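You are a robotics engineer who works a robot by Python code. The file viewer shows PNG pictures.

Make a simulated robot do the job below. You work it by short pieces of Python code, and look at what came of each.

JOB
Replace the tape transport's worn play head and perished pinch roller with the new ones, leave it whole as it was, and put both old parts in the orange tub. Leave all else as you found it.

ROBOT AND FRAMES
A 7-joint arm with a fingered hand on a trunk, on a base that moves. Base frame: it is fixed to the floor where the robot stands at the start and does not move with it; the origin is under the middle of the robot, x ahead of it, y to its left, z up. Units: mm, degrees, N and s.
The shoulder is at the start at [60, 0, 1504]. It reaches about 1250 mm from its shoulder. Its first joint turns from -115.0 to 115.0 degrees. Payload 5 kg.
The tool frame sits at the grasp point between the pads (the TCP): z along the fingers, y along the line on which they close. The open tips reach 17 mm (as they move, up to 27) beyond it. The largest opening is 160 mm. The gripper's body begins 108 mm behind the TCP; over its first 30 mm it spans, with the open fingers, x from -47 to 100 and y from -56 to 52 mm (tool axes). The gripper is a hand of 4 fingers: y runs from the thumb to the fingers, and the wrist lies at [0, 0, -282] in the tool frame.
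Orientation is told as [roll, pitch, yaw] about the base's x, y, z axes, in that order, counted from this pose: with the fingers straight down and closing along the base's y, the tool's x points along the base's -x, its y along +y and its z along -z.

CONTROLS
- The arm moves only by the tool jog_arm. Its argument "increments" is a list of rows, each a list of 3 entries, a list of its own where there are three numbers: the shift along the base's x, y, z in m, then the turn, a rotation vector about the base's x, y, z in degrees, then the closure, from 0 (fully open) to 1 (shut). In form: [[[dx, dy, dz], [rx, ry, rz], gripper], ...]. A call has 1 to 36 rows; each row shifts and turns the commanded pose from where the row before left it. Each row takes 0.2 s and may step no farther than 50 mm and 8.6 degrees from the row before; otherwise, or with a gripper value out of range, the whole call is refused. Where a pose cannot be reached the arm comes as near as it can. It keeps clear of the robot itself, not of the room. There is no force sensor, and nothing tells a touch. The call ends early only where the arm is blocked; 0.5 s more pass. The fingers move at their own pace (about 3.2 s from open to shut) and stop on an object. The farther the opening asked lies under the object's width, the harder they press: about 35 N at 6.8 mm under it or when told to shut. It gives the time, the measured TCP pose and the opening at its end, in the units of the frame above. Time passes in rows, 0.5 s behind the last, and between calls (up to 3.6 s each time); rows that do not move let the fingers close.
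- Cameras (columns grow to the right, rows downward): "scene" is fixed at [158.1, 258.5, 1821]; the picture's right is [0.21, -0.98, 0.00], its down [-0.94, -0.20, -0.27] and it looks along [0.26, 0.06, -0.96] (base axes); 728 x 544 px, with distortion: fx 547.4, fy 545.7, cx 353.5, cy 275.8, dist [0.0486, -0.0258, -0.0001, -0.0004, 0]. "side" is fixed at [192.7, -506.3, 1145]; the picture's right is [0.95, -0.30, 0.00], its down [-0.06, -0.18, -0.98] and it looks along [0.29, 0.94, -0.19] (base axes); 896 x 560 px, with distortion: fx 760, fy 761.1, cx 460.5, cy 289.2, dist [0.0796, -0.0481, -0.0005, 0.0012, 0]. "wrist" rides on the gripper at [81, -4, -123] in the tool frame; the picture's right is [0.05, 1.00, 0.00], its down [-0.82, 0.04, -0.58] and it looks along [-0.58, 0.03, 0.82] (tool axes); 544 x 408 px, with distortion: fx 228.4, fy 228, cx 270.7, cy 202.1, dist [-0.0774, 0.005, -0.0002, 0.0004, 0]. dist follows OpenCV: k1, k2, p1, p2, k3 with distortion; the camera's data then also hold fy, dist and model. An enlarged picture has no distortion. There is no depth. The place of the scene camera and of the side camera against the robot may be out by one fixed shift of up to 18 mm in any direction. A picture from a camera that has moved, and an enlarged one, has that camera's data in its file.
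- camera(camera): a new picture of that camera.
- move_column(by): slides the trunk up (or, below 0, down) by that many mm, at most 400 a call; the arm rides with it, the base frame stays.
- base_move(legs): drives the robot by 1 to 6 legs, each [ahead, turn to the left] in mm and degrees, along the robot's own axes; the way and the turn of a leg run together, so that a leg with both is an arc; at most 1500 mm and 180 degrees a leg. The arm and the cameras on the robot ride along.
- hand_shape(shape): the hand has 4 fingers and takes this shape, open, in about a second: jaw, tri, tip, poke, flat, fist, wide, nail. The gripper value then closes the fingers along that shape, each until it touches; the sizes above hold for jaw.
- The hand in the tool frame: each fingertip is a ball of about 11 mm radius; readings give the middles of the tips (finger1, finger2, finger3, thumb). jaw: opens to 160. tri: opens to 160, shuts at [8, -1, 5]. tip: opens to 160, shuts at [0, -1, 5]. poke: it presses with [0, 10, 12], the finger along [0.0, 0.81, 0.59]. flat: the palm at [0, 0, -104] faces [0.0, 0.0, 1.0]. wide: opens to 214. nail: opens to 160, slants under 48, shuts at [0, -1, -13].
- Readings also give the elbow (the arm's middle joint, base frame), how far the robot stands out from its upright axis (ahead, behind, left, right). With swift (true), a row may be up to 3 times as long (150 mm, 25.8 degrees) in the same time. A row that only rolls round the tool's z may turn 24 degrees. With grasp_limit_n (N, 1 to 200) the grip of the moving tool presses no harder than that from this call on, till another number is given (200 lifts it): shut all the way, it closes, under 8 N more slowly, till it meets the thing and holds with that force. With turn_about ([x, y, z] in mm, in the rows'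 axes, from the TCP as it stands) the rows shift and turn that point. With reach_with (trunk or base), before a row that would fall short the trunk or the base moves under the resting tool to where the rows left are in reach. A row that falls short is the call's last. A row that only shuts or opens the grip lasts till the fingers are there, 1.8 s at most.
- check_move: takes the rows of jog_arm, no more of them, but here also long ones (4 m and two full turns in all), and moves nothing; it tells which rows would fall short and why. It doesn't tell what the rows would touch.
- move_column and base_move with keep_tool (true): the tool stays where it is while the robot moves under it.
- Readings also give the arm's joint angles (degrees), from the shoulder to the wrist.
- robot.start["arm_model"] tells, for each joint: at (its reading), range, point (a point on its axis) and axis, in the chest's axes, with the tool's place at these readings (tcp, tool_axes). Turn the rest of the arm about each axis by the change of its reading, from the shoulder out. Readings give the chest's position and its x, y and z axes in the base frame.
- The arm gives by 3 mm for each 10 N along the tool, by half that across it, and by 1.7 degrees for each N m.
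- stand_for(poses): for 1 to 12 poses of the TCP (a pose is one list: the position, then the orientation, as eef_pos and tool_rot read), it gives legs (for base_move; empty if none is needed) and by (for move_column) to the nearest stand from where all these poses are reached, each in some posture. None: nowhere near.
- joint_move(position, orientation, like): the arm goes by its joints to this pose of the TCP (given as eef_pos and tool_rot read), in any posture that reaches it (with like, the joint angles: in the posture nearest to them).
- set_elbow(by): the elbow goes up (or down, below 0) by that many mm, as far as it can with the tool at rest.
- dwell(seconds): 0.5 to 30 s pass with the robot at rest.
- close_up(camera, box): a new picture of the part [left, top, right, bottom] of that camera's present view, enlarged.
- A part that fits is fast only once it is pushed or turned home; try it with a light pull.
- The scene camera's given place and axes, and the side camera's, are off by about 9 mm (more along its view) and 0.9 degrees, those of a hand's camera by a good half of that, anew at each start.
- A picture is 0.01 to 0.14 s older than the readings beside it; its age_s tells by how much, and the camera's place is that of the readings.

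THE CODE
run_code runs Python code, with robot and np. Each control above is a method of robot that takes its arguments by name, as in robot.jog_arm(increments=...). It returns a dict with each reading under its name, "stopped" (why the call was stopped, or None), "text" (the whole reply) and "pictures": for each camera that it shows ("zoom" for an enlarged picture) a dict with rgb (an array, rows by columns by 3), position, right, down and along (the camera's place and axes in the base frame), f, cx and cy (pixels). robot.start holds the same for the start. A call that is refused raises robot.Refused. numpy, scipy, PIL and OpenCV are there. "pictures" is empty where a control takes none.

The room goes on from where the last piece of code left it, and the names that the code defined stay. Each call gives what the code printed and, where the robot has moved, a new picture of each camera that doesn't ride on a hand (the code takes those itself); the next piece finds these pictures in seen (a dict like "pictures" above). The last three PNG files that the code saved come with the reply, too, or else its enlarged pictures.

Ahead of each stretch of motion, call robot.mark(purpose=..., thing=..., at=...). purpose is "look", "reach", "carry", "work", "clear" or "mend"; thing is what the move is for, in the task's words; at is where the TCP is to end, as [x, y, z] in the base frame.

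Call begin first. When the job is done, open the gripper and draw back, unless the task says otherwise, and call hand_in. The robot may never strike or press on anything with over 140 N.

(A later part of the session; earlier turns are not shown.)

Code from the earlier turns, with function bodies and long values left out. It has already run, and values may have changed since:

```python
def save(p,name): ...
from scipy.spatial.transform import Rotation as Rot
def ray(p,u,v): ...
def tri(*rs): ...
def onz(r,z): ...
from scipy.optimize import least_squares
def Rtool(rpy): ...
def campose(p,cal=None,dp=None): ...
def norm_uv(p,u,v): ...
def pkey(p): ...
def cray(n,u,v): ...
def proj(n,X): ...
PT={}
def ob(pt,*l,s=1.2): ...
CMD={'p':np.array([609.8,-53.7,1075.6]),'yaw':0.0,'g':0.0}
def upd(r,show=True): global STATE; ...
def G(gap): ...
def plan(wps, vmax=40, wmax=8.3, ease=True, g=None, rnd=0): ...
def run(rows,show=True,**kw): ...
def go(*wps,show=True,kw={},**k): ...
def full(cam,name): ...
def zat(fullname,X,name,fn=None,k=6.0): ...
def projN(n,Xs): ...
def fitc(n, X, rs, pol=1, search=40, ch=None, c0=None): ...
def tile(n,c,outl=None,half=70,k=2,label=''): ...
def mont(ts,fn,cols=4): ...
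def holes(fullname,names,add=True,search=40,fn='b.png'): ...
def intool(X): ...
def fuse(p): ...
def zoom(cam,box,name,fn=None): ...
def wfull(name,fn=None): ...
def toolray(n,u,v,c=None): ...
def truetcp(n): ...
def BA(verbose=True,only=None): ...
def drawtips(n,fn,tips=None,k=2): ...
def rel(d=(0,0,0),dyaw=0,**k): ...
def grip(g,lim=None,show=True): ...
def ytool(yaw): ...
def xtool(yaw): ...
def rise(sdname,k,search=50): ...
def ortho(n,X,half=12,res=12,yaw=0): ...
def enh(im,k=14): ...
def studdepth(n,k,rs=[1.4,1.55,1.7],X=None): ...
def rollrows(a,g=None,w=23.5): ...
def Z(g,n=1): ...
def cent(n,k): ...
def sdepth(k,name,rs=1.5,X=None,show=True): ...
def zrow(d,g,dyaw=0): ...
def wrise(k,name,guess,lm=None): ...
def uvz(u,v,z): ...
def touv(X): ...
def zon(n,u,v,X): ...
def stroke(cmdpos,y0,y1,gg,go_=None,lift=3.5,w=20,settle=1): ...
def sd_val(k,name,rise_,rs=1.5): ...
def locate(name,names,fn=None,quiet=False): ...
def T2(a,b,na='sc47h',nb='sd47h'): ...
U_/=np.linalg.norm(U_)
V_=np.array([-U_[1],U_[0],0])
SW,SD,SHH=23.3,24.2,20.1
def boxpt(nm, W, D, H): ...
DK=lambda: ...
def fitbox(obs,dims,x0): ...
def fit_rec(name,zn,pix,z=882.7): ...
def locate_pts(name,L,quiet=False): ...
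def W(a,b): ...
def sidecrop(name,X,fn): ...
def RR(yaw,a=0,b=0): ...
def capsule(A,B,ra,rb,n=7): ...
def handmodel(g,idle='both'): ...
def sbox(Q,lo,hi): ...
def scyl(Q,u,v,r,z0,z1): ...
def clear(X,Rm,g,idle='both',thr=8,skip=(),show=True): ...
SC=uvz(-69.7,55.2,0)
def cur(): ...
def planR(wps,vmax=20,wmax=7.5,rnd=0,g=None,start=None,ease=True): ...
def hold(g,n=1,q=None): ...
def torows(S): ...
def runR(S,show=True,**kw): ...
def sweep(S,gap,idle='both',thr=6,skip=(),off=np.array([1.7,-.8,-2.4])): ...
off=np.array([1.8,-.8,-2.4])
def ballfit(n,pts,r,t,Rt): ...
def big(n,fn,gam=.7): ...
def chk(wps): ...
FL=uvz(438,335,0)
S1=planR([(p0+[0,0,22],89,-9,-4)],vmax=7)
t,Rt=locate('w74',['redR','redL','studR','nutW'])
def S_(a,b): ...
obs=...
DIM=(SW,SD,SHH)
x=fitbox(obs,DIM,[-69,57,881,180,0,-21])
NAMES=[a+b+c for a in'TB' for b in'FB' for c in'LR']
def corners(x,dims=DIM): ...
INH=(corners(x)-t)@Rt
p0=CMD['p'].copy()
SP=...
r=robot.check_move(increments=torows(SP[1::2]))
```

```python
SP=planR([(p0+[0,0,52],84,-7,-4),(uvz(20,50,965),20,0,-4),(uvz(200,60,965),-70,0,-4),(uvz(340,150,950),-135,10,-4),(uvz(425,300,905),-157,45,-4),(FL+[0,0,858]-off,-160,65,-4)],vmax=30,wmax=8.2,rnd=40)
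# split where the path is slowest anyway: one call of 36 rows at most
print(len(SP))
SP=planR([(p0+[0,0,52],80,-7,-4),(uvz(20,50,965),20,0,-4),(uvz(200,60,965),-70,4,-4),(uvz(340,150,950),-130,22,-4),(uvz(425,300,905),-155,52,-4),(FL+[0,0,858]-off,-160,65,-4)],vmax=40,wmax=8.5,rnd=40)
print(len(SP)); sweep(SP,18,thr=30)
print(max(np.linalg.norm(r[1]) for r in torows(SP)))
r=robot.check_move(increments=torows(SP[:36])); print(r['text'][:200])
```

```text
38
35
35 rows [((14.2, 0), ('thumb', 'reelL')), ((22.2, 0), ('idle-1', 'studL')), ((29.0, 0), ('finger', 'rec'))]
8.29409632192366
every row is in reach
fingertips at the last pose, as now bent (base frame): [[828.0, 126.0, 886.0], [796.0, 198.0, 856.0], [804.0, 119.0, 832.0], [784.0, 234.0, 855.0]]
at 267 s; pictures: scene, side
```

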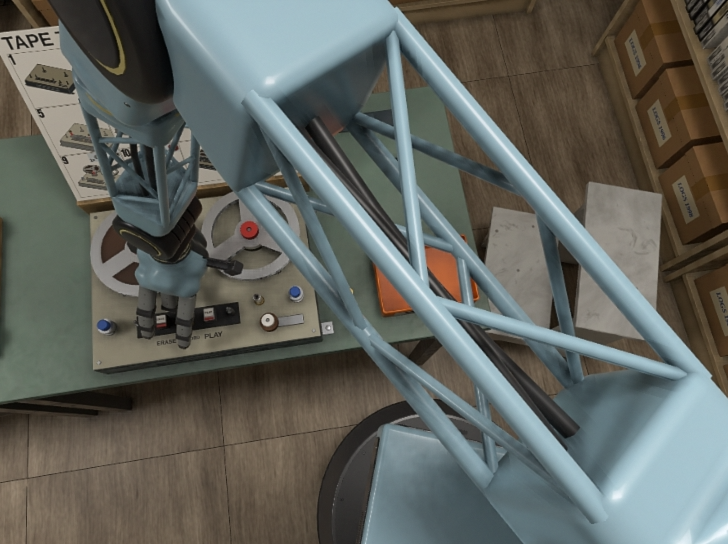

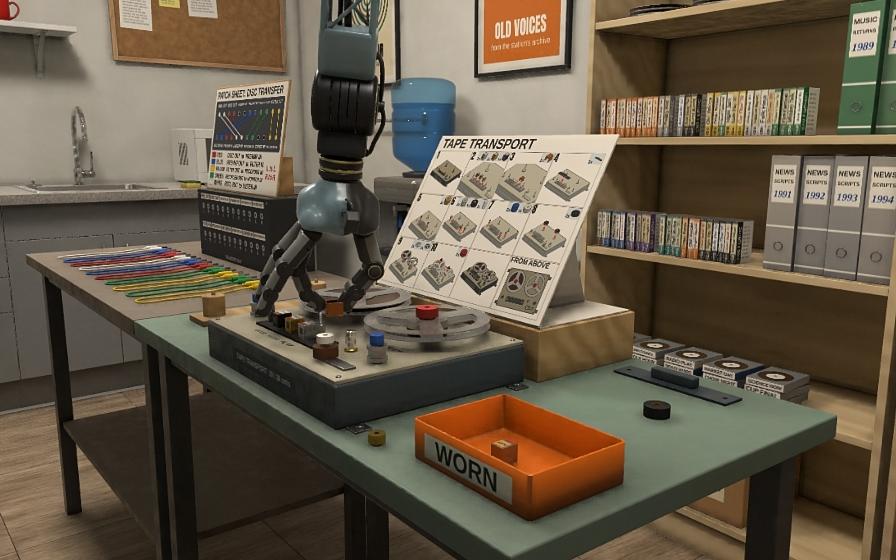

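```python
runR(SP)
wfull('w75','a.png'); full('side','s75'); t,Rt=truetcp('w75'); zat('s75',t+[0,0,-25],'s75z','b.png',k=4)
```

```text
t 275.8 pos [786.4, 213.0, 858.6] rot [3.9, 65.0, -160.2] gap 16.8 stop None | cmd [784.4 214.5 860.4] -160.0 0.912
   tips [[30.2, 96.4, 4.4], [0.6, 16.3, 5.2], [-29.7, 94.0, 4.8], [-0.7, -19.3, 3.0]] J [24.7, 108.2, 40.9, 92.5, -21.3, -61.0, 37.1] elb [493.8, -164.1, 1313.7]
at 276 s; pictures: scene, side, a.png, b.png
```

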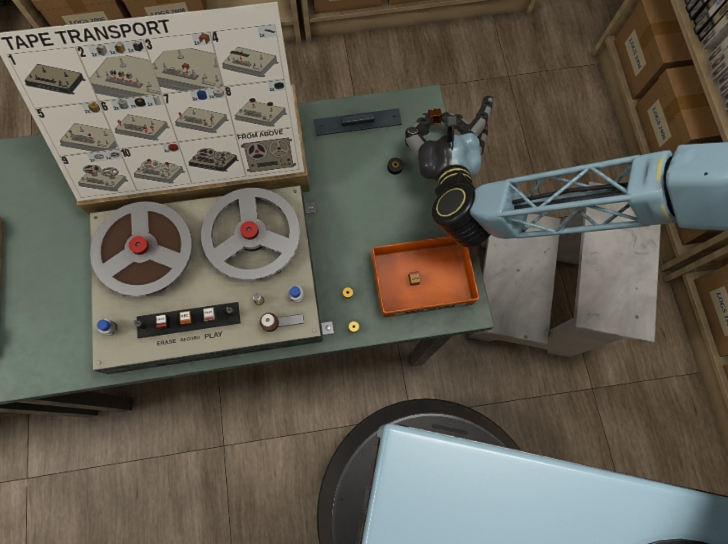

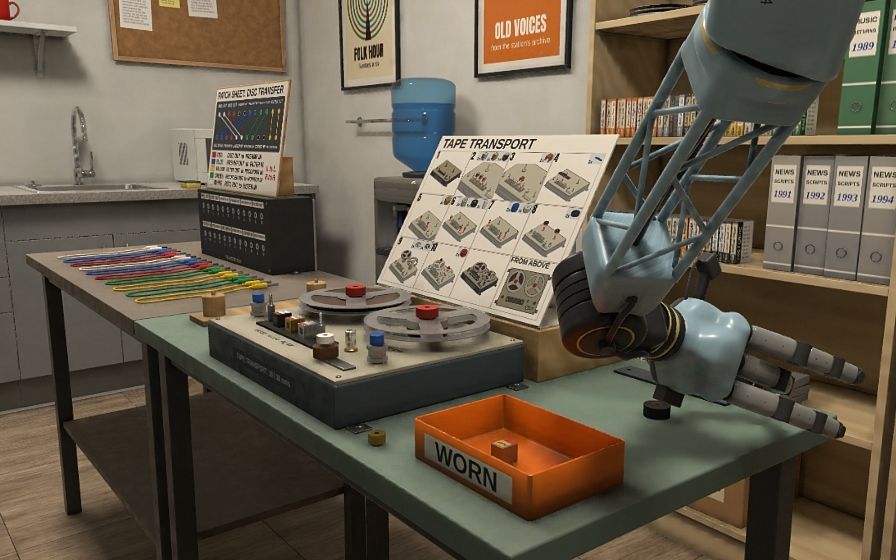

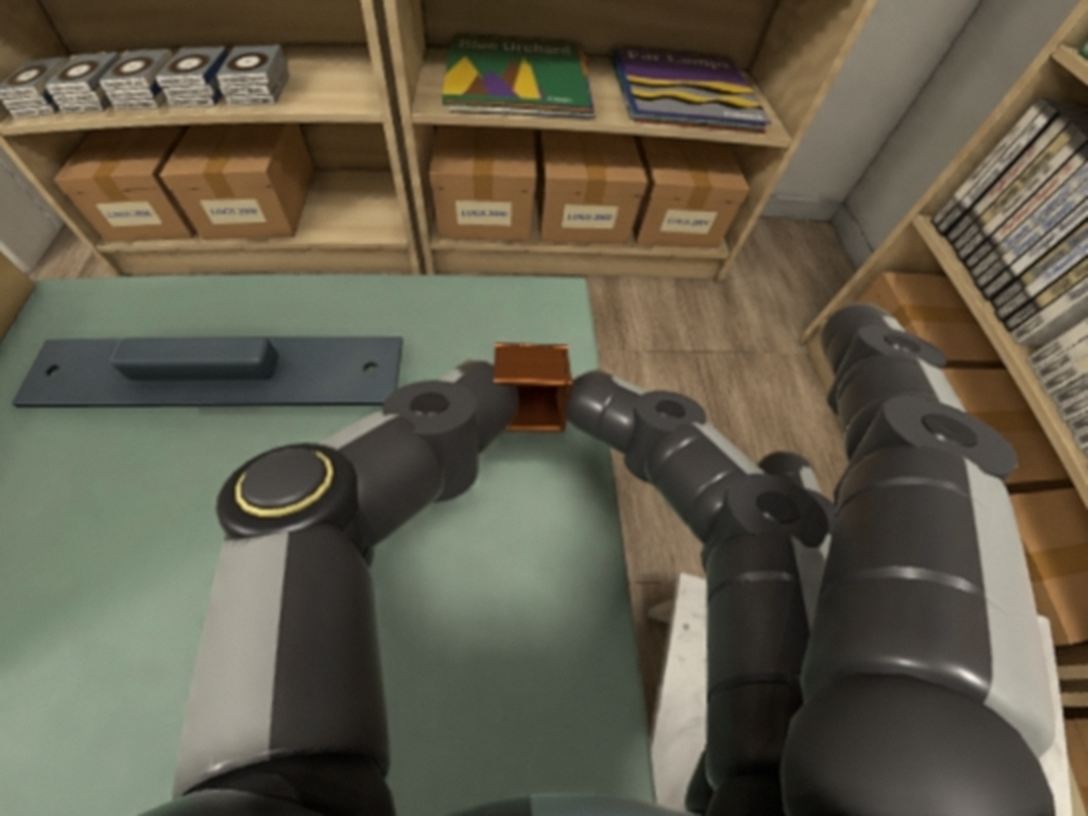

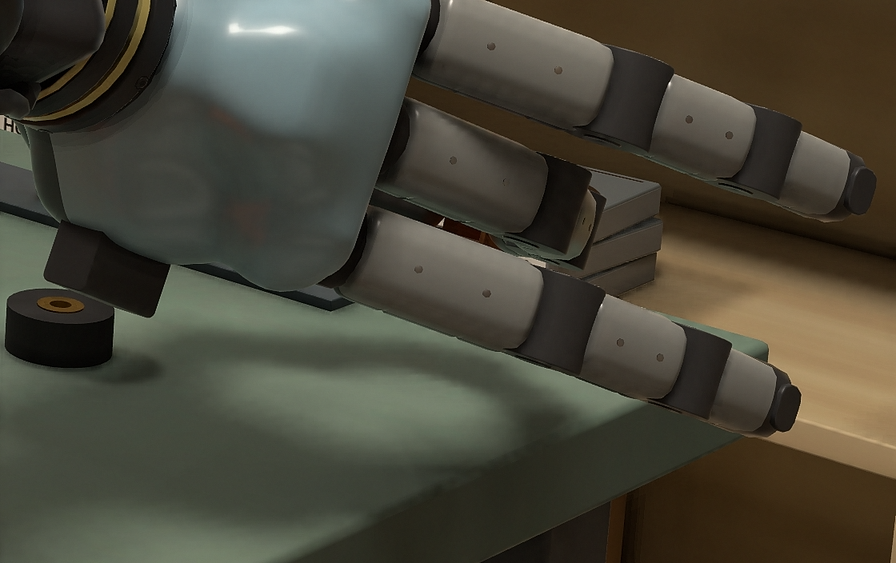

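```python
def onplane(ray,X,n): o,d=ray; return o+d*((X-o)@n)/(d@n)
for q in[(153,318),(44,281),(290,291)]:
    for yy in(5,35):
        Y=onplane(cray('s75z',*q),t+Rt@[0,yy,0],Rt[:,1]); print(q,yy,(Rt.T@(Y-t)).round(1),'z',Y[2].round(1))
print('edge',[touv(onz(cray('w75',*W(*q)),799.2)).round(1) for q in[(586,280),(612,460),(650,780)]])
zoom('wrist',[205,150,345,245],'w75p'); big('w75p','a.png')
full('scene','c75'); zat('c75',t,'c75z'); big('c75z','b.png')
print(touv(t), 'table z near here', touv(PT['roller']), touv(PT['tabBR']))
```

```text
(153, 318) 5 [ -65.2    5.  -121.8] z 850.7
(153, 318) 35 [ -66.7   35.  -161. ] z 866.8
(44, 281) 5 [ -66.6    5.  -168.2] z 869.0
(44, 281) 35 [ -68.    35.  -204.7] z 884.0
(290, 291) 5 [-44.4   5.  -69.3] z 847.4
(290, 291) 35 [ -47.1   35.  -111.5] z 863.6
edge [array([475.3, 453.9, 799.2]), array([475.8, 343.1, 799.2]), array([474.8, 224. , 799.2])]
[438.29167072 335.17777572 858.25396658] table z near here [346.67245529 273.34203321 813.96888322] [474.68468093 455.04823058 795.41484016]
at 276 s; pictures: a.png, b.png
```

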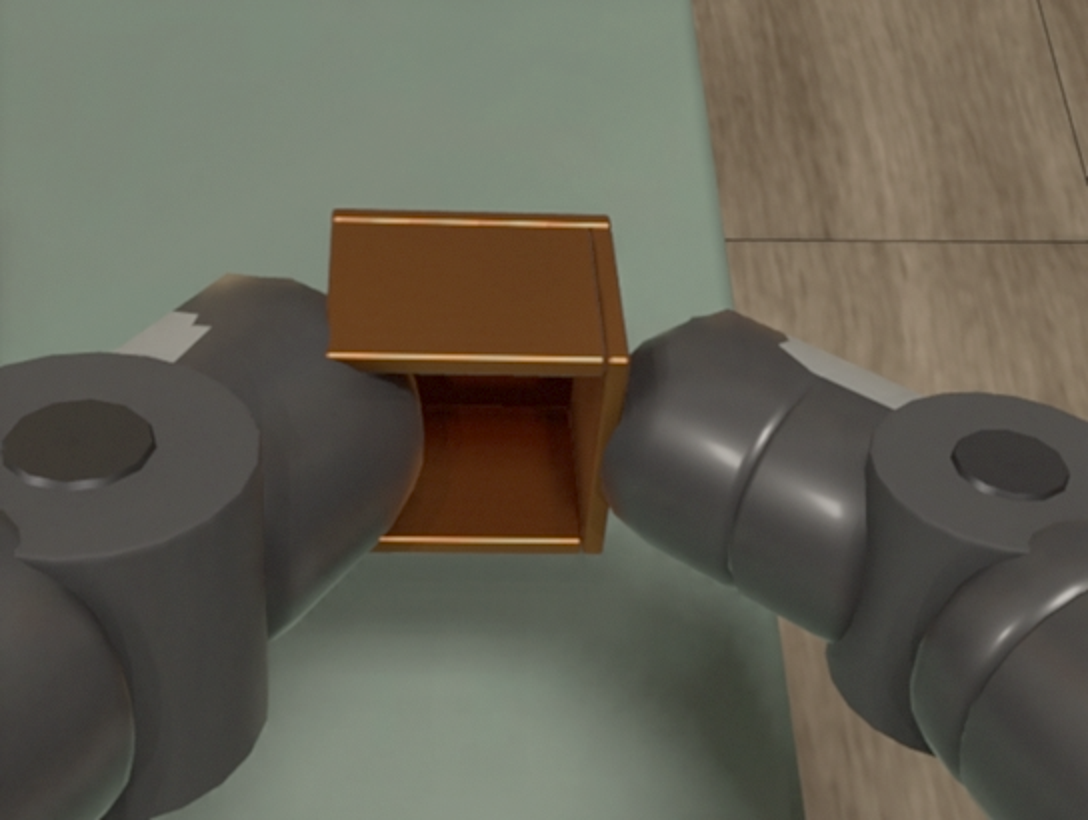

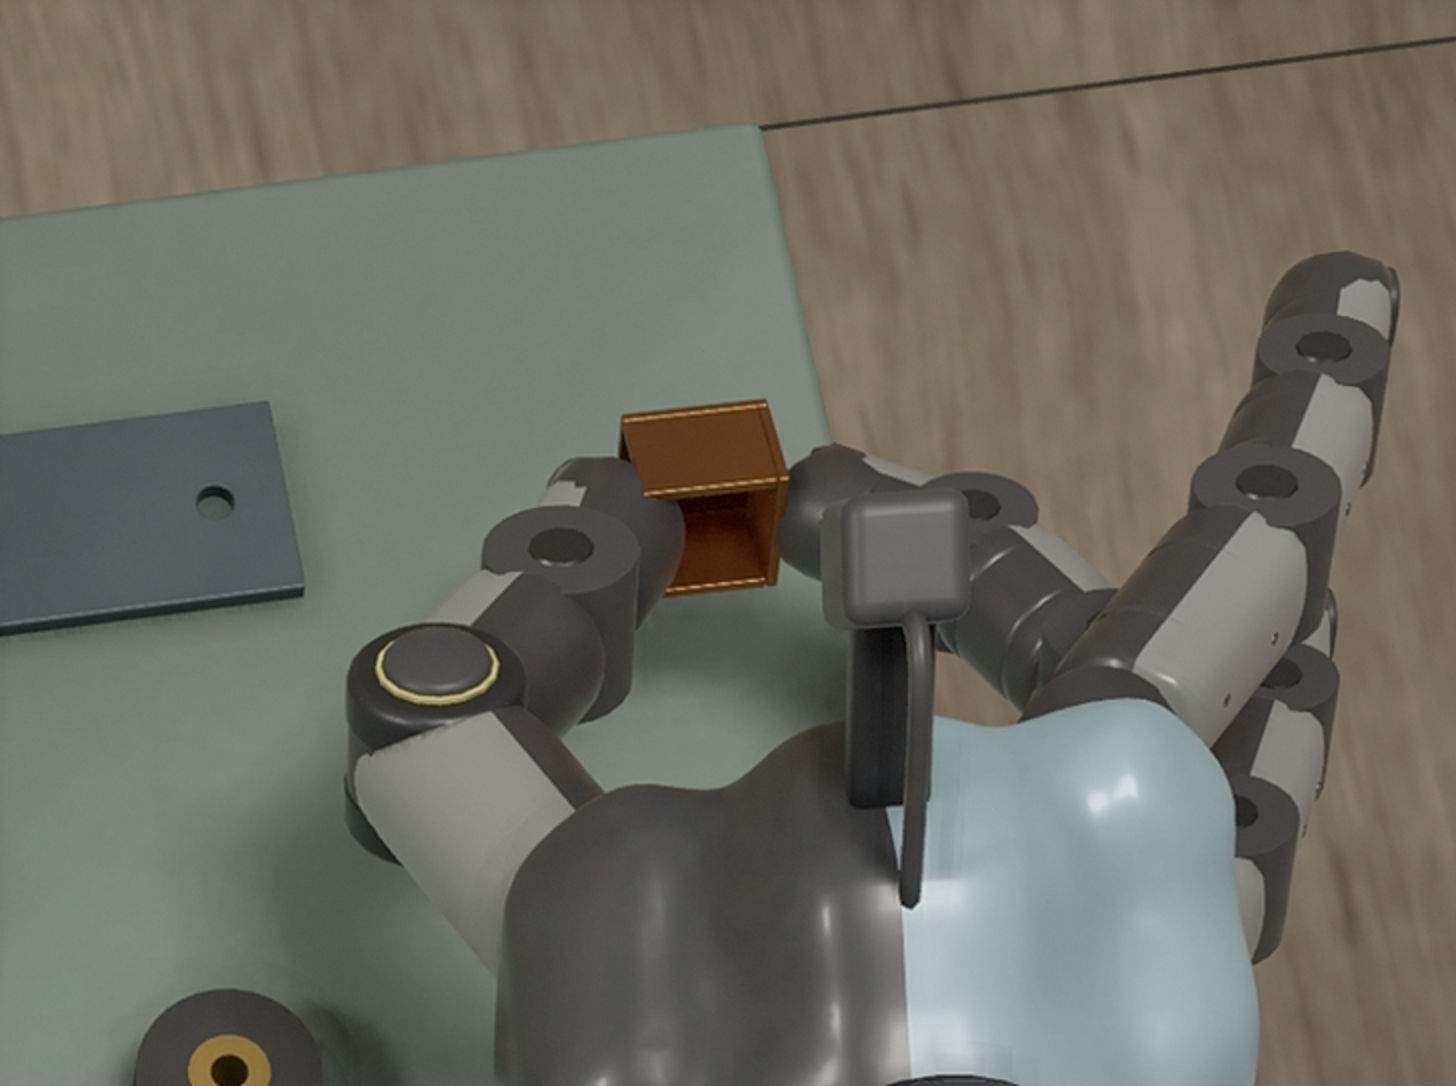

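```python
runR(planR([(CMD['p']+[0,0,-40.6]-1.5*U_,-159.8,65,-4)],vmax=8))
wfull('w76','a.png'); zoom('wrist',[205,150,345,245],'w76p'); big('w76p','a.png'); full('side','s76'); t,Rt=truetcp('w76'); zat('s76',t+[0,0,-10],'s76z','b.png',k=4); print(touv(t))
```

```text
t 278.1 pos [783.7, 216.5, 817.3] rot [3.9, 65.0, -160.1] gap 16.8 stop None | cmd [783.9 215.9 819.8] -159.8 0.912
   tips [[30.2, 96.4, 4.4], [0.6, 16.3, 5.2], [-29.7, 94.0, 4.8], [-0.7, -19.3, 3.0]] J [19.6, 109.3, 36.5, 86.9, -21.7, -61.6, 44.3] elb [501.7, -130.1, 1304.5]
[434.61900573 333.67461319 817.11549647]
at 278 s; pictures: scene, side, a.png, b.png
```

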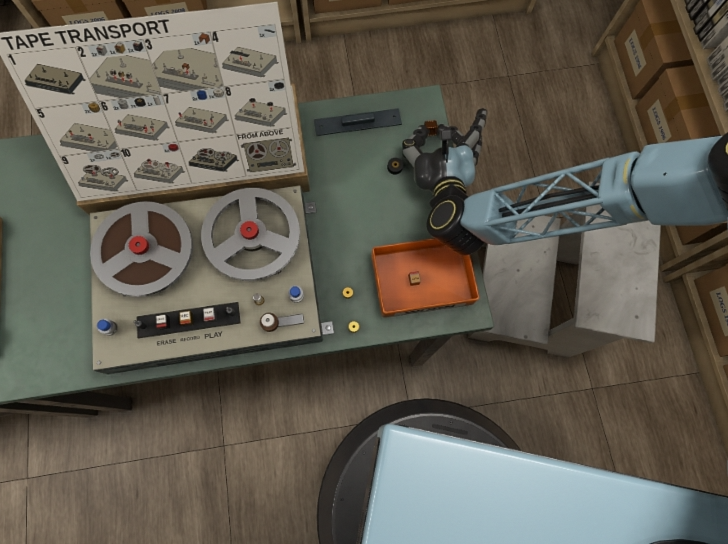

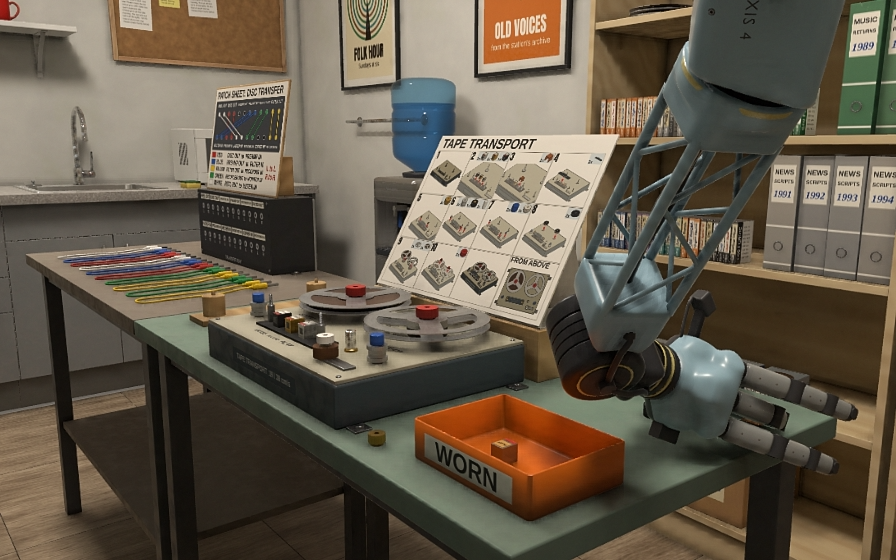

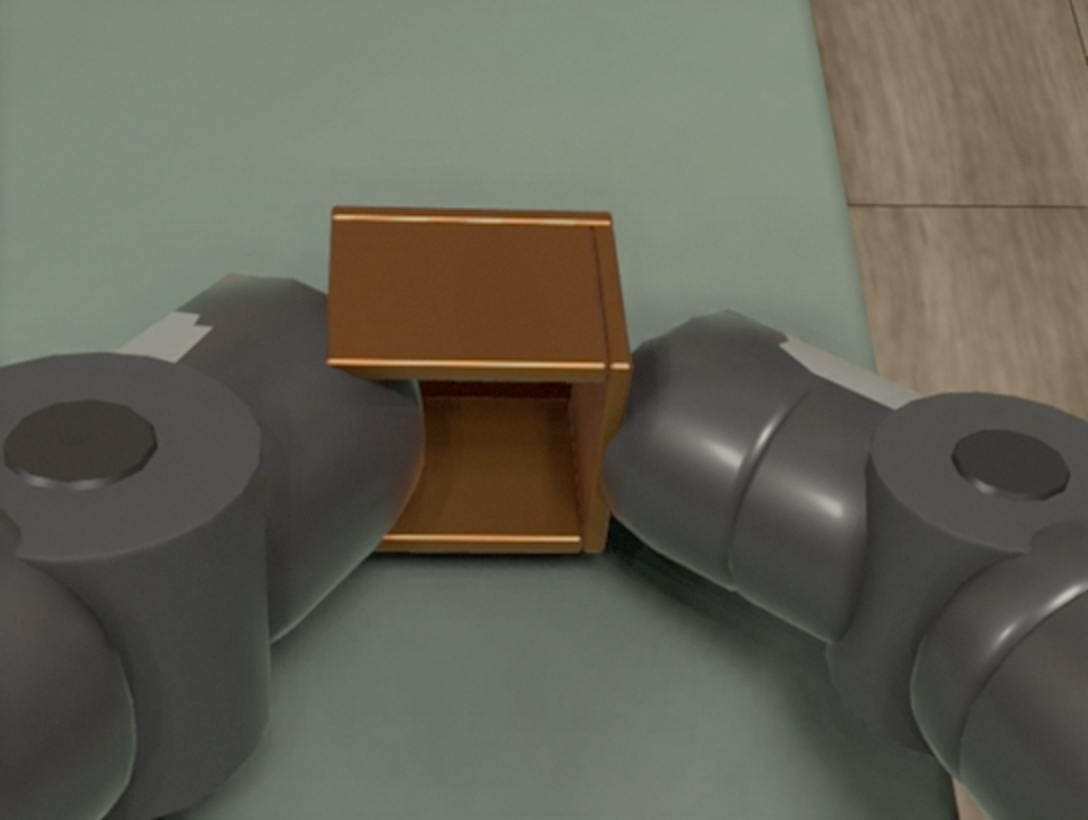

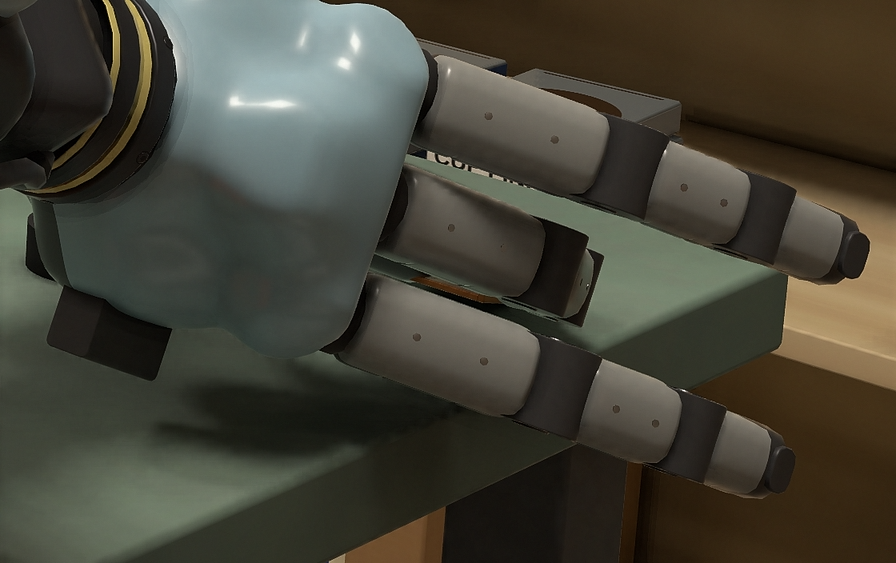

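```python
g=G(34); p0=CMD['p'].copy()
S=hold(g)+hold(g,1)+planR([(p0+[0,0,14]-1.5*U_,-159.8,63,-4),(p0+[0,0,48]-2*U_+6*V_,-159.8,40,-3.5),(p0+[0,0,50]-2*U_+12*V_,-159.8,-5,-2.5),(p0+[0,0,38]-2*U_+14*V_,-159.8,-15,-2.5)],vmax=12,wmax=7,rnd=10,g=g)
sweep(S,34,thr=8)
r=robot.check_move(increments=torows(S)); print(r['text'][:300])
assert 'every row is in reach' in r['text']
runR(S)
wfull('w77','a.png'); t,Rt=truetcp('w77'); print(touv(t)); zat('w77',np.r_[t[:2],812],'w77z',k=5); big('w77z','b.png'); sidecrop('s77',np.r_[t[:2],820],'c.png')
```

```text
17 rows [((2.8, 0), ('thumb', 'table')), ((5.5, 0), ('finger', 'table'))]
every row is in reach
fingertips at the last pose, as now bent (base frame): [[859.0, 141.0, 848.0], [803.0, 205.0, 850.0], [803.0, 124.0, 862.0], [790.0, 240.0, 850.0]]
t 283.3 pos [796.9, 220.9, 856.2] rot [2.6, -15.2, -159.9] gap 34.5 stop None | cmd [796.3 222.6 857.8] -159.8 0.787
   tips [[30.4, 123.7, -13.6], [-0.1, 28.6, 5.8], [-29.8, 124.1, -15.3], [-0.3, -29.9, 3.9]] J [-2.8, 98.9, 41.0, 43.4, 126.2, -66.5, -73.4] elb [545.1, 54.6, 1395.7]
[434.56404192 347.70733447 856.36330381]
at 283 s; pictures: scene, side, a.png, b.png, c.png
```

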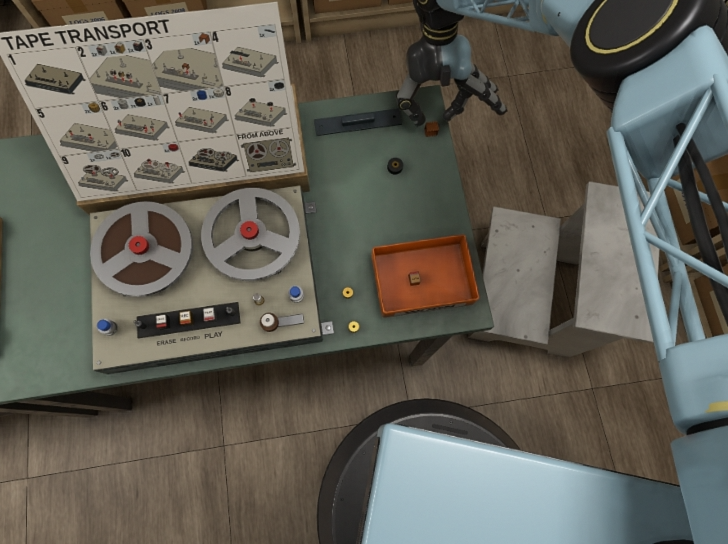

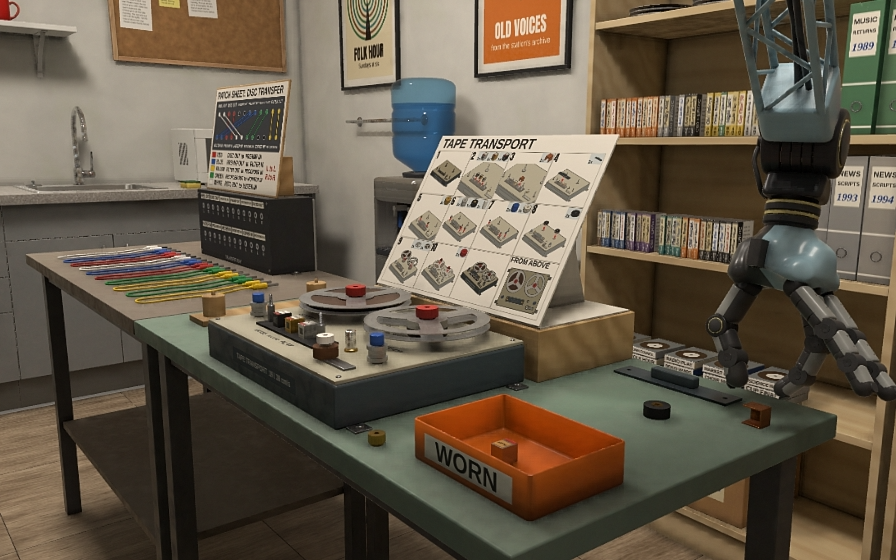

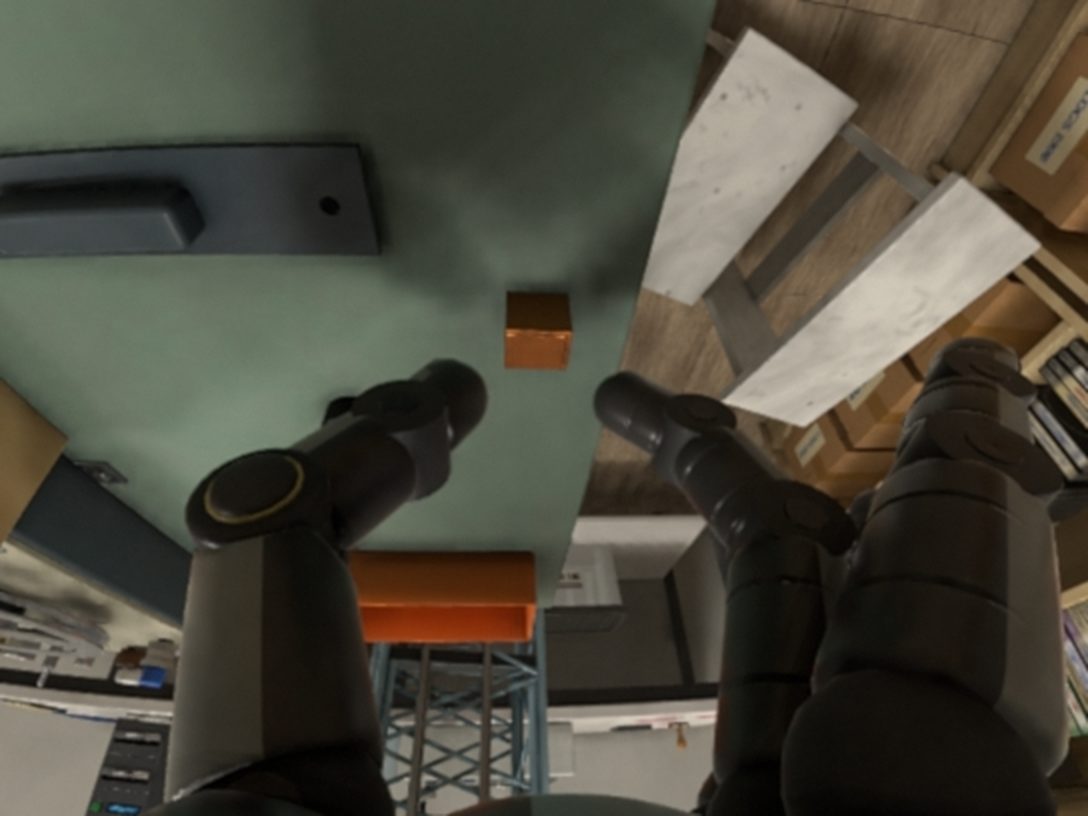

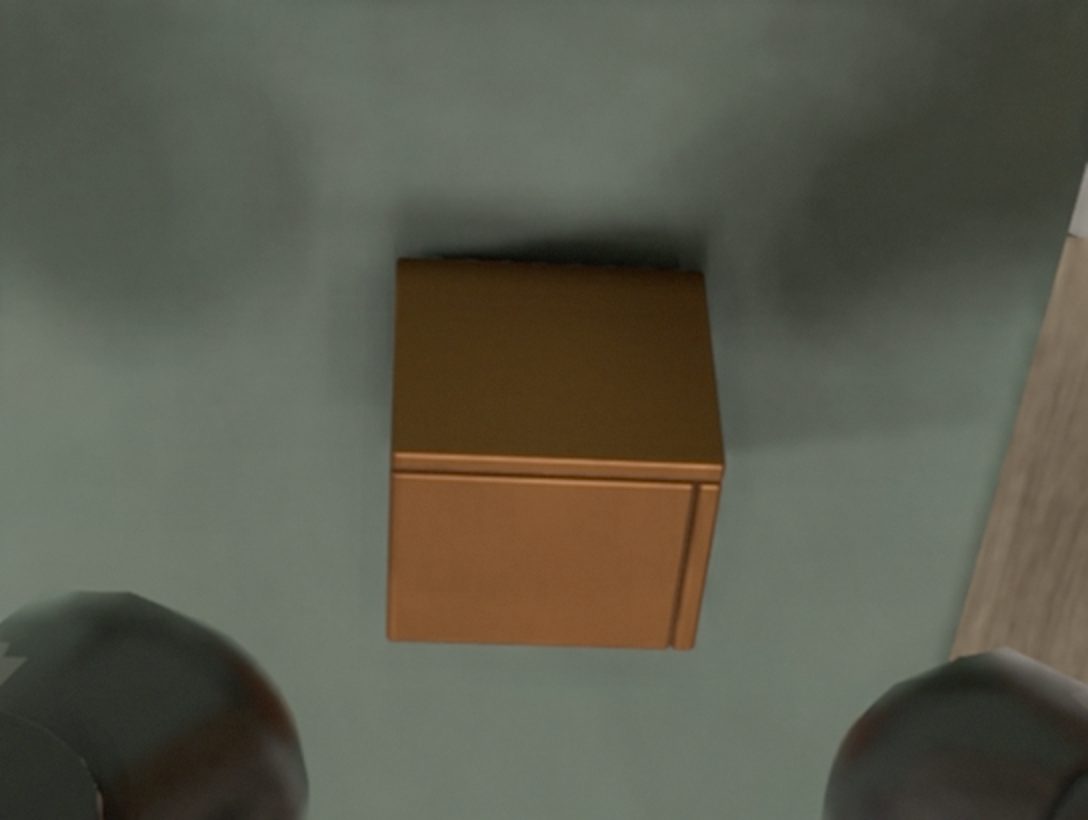

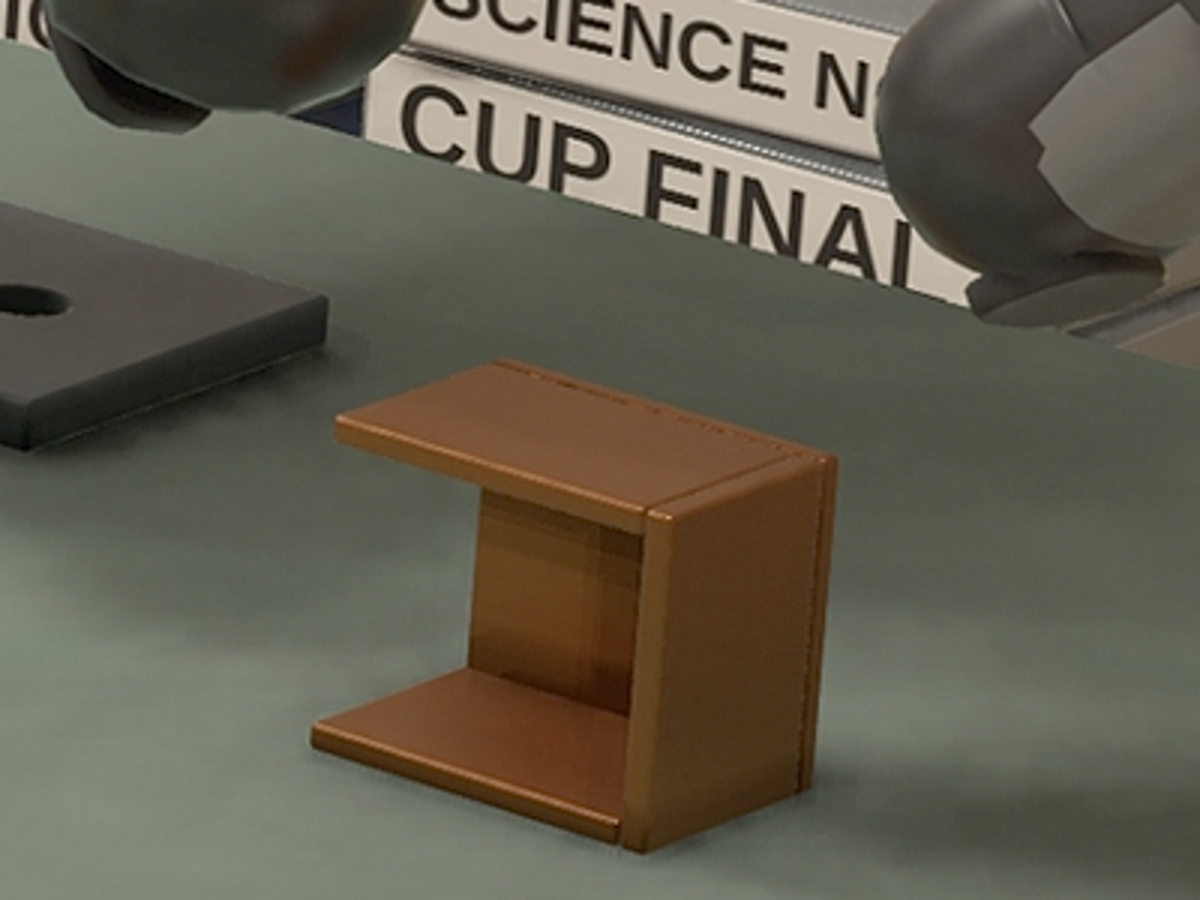

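```python
def fitrig(obs,dims,X0,Rn,wts=None):
    def f(x):
        Rm=Rot.from_rotvec(np.radians(x[3:])).as_matrix()@Rn
        return np.concatenate([proj(n,uvz(*(x[:3]+Rm@boxpt(nm,*dims))))-[a,b] for nm,n,a,b in obs])
    s=least_squares(f,np.r_[X0,0,0,0.],loss='soft_l1',f_scale=2); x=s.x; Rm=Rot.from_rotvec(np.radians(x[3:])).as_matrix()@Rn
    print('top centre uvz',x[:3].round(2),'rot',x[3:].round(1),'res',np.abs(s.fun).max().round(1))
    return x,np.array([uvz(*(x[:3]+Rm@boxpt(nm,*dims))) for nm in NAMES])
Rn=np.array([[0,0,1],[1,0,0],[0,1,0]],float).T
ow=[(k,'w77z',*W(*q)) for k,q in dict(TFL=(398,258),TBL=(703,271),TFR=(392,455),TBR=(725,465),BFR=(387,641),BBR=(694,650)).items()]
os_=[(k,'s77z',*S_(*q)) for k,q in dict(BFR=(334,417),TFR=(505,357),TBR=(838,457),BBR=(665,519),BBL=(642,855),TBL=(811,790),BFL=(309,747)).items()]
x,Cn=fitrig(ow,DIM,[433,355,811],Rn); x2,_=fitrig(os_,DIM,[433,355,811],Rn); x3,Cn3=fitrig(ow+os_,DIM,[433,355,811],Rn)
print([touv(onz(cray('w77z',*W(*q)),822.5)).round(1) for q in[(392,455),(725,465),(694,650),(387,641)]])
Y=onplane(cray('s77z',*S_(990,318)),t,Rt[:,0]); print('finger nail by side cam',(Rt.T@(Y-t)).round(1))
```

```text
top centre uvz [435.12 352.15 810.4 ] rot [ 0.3 -0.1 -0.5] res 1.7
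top centre uvz [432.86 357.91 809.02] rot [ 0.   0.  -0.8] res 1.0
top centre uvz [435.27 352.91 811.05] rot [ 0.3 -0.  -0.4] res 3.0
[array([422.9, 352.5, 822.5]), array([447.3, 352.4, 822.5]), array([447.1, 332.8, 822.5]), array([422.5, 333.1, 822.5])]
finger nail by side cam [ 0.  27.3 20.1]
at 283 s; pictures: none, as the robot has not moved
```

```python
Rm=RR(-159.9,-15,-2.5); X=uvz(435.1,347.3,819.8)-Rm@[0,-0.2,6.5]; print(touv(X)); clear(X,Rm,34,thr=10)
robot.mark(purpose='mend',thing='head shield',at=[float(x) for x in X])
d=X-t
S=planR([(CMD['p']+d*[1,1,.3],-159.8,-15,-2.5),(CMD['p']+d,-159.8,-15,-2.5)],vmax=8)
runR(S)
wfull('w78'); zoom('wrist',[205,150,345,245],'w78p'); big('w78p','a.png'); sidecrop('s78',np.r_[t[:2],820],'c.png')
```

```text
[435.02685307 348.98347299 826.08096873]
[(5.3, 'thumb', 'table'), (7.6, 'finger', 'table')]
t 284.8 pos [799.5, 223.1, 823.9] rot [2.7, -15.1, -159.7] gap 34.5 stop None | cmd [797.7 222.6 827.5] -159.8 0.787
   tips [[30.4, 123.7, -13.6], [-0.1, 28.6, 5.8], [-29.8, 124.1, -15.3], [-0.3, -29.9, 3.9]] J [-4.8, 103.1, 41.6, 36.6, 126.1, -67.1, -76.1] elb [534.4, 69.0, 1364.5]
at 285 s; pictures: scene, side, a.png, c.png
```

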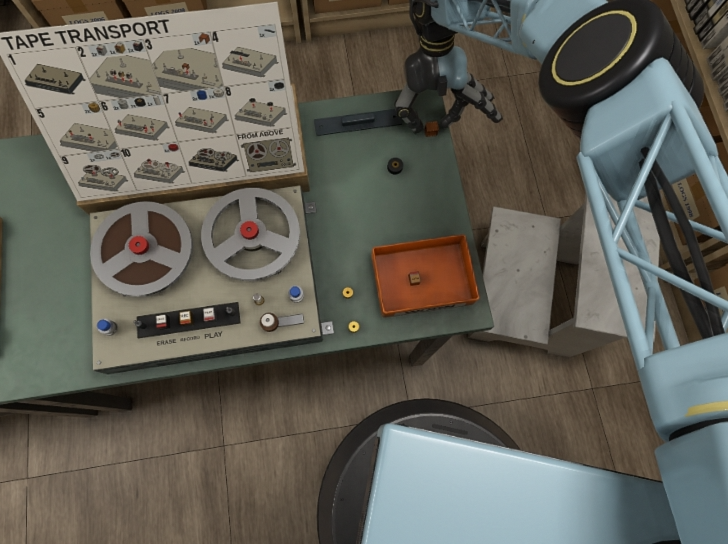

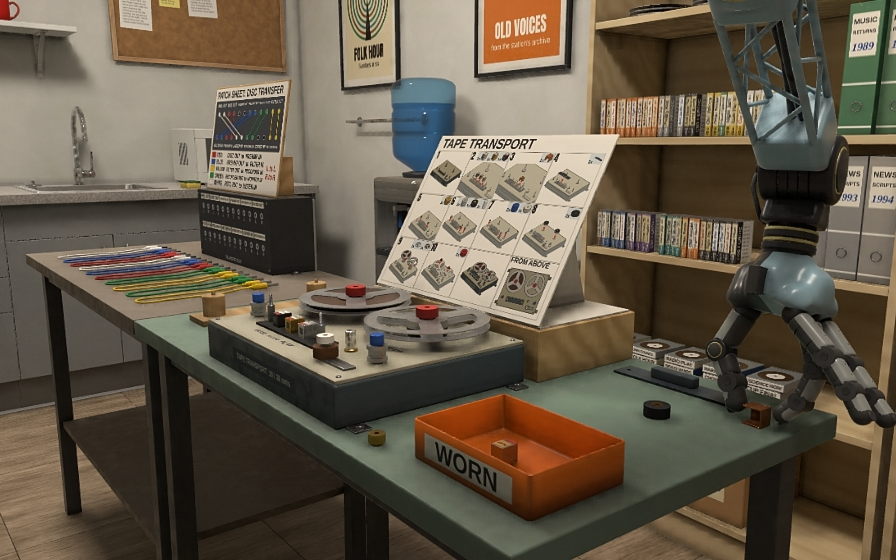

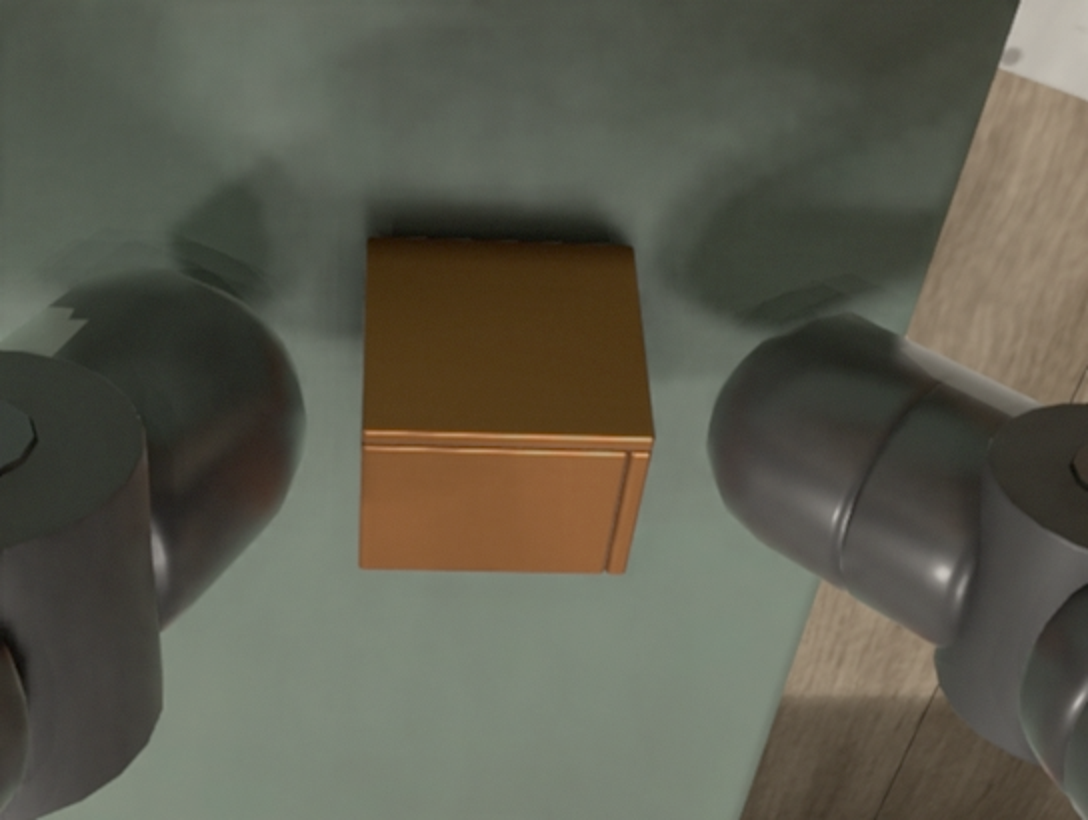

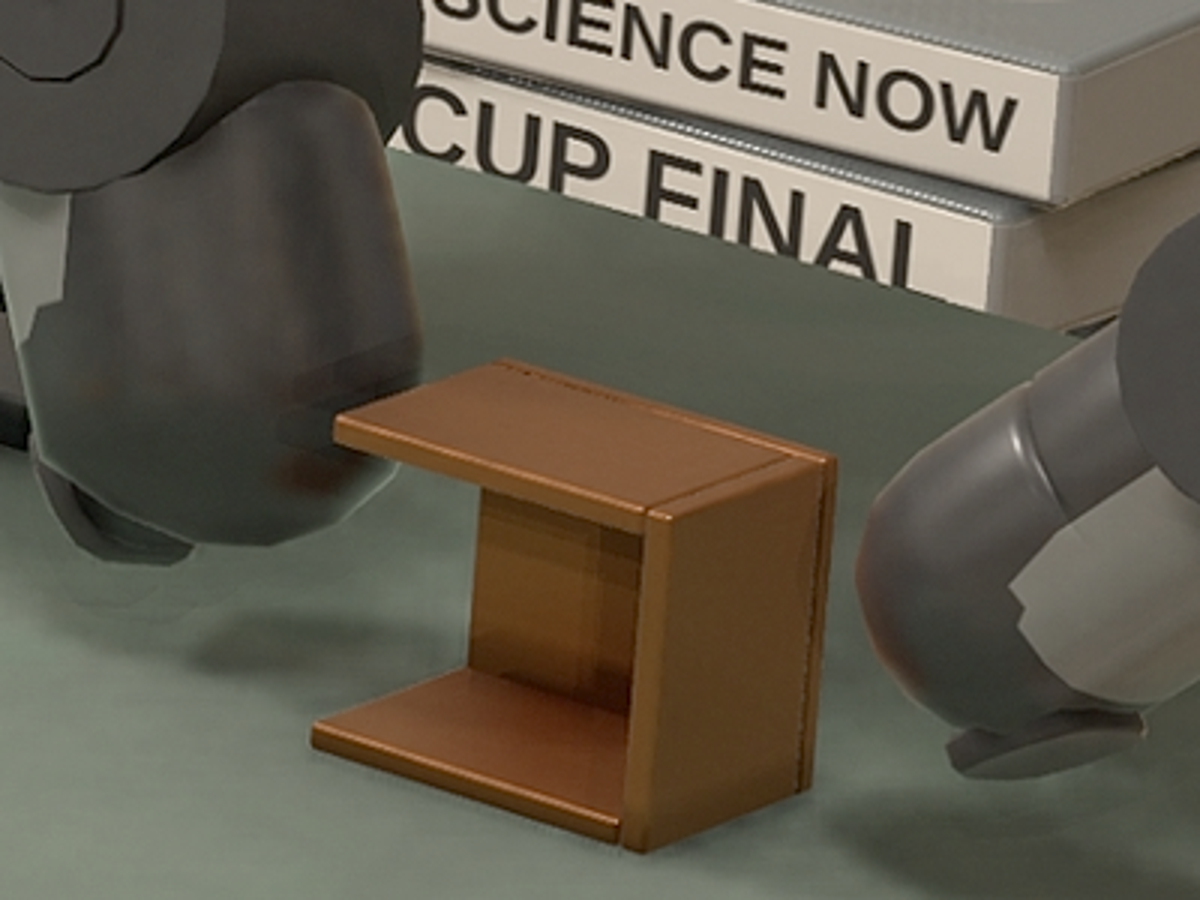

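```python
t,Rt=truetcp('w78')
ow=[(k,'w78p',*W(*q)) for k,q in dict(TFL=(368,236),TBL=(633,246),TFR=(363,431),TBR=(655,436),BFR=(359,569),BBR=(626,574)).items()]
x,Cn=fitrig(ow,DIM,[435,352,811],Rn); print('ball mid',touv(t+Rt@[0,0,6.5]),'shield top z',Cn[:,2].max())
print([touv(onz(cray('w78p',*W(*q)),822.5)).round(1) for q in[(363,431),(655,436),(626,574),(359,569)]])
runR(hold(G(14)),grasp_limit_n=6)
wfull('w79'); zoom('wrist',[205,150,345,245],'w79p'); big('w79p','a.png'); sidecrop('s79',np.r_[t[:2],820],'c.png')
```

```text
top centre uvz [434.19 353.46 809.91] rot [-0.  -0.1 -0.6] res 1.5
ball mid [434.11646069 349.03720267 818.15248298] shield top z 821.5872622139834
[array([422. , 354.6, 822.5]), array([446.2, 354.5, 822.5]), array([446. , 334.8, 822.5]), array([421.6, 335.2, 822.5])]
t 286.1 pos [799.3, 223.1, 823.9] rot [2.7, -15.1, -159.7] gap 21.1 stop None | cmd [797.7 222.6 827.5] -159.8 0.912
   tips [[30.4, 112.7, -5.1], [0.6, 20.0, 6.2], [-30.1, 113.9, -6.6], [0.6, -23.8, 4.2]] J [-4.7, 103.1, 41.6, 36.7, 126.0, -67.0, -76.0] elb [534.4, 69.0, 1364.5]
at 286 s; pictures: scene, side, a.png, c.png
```

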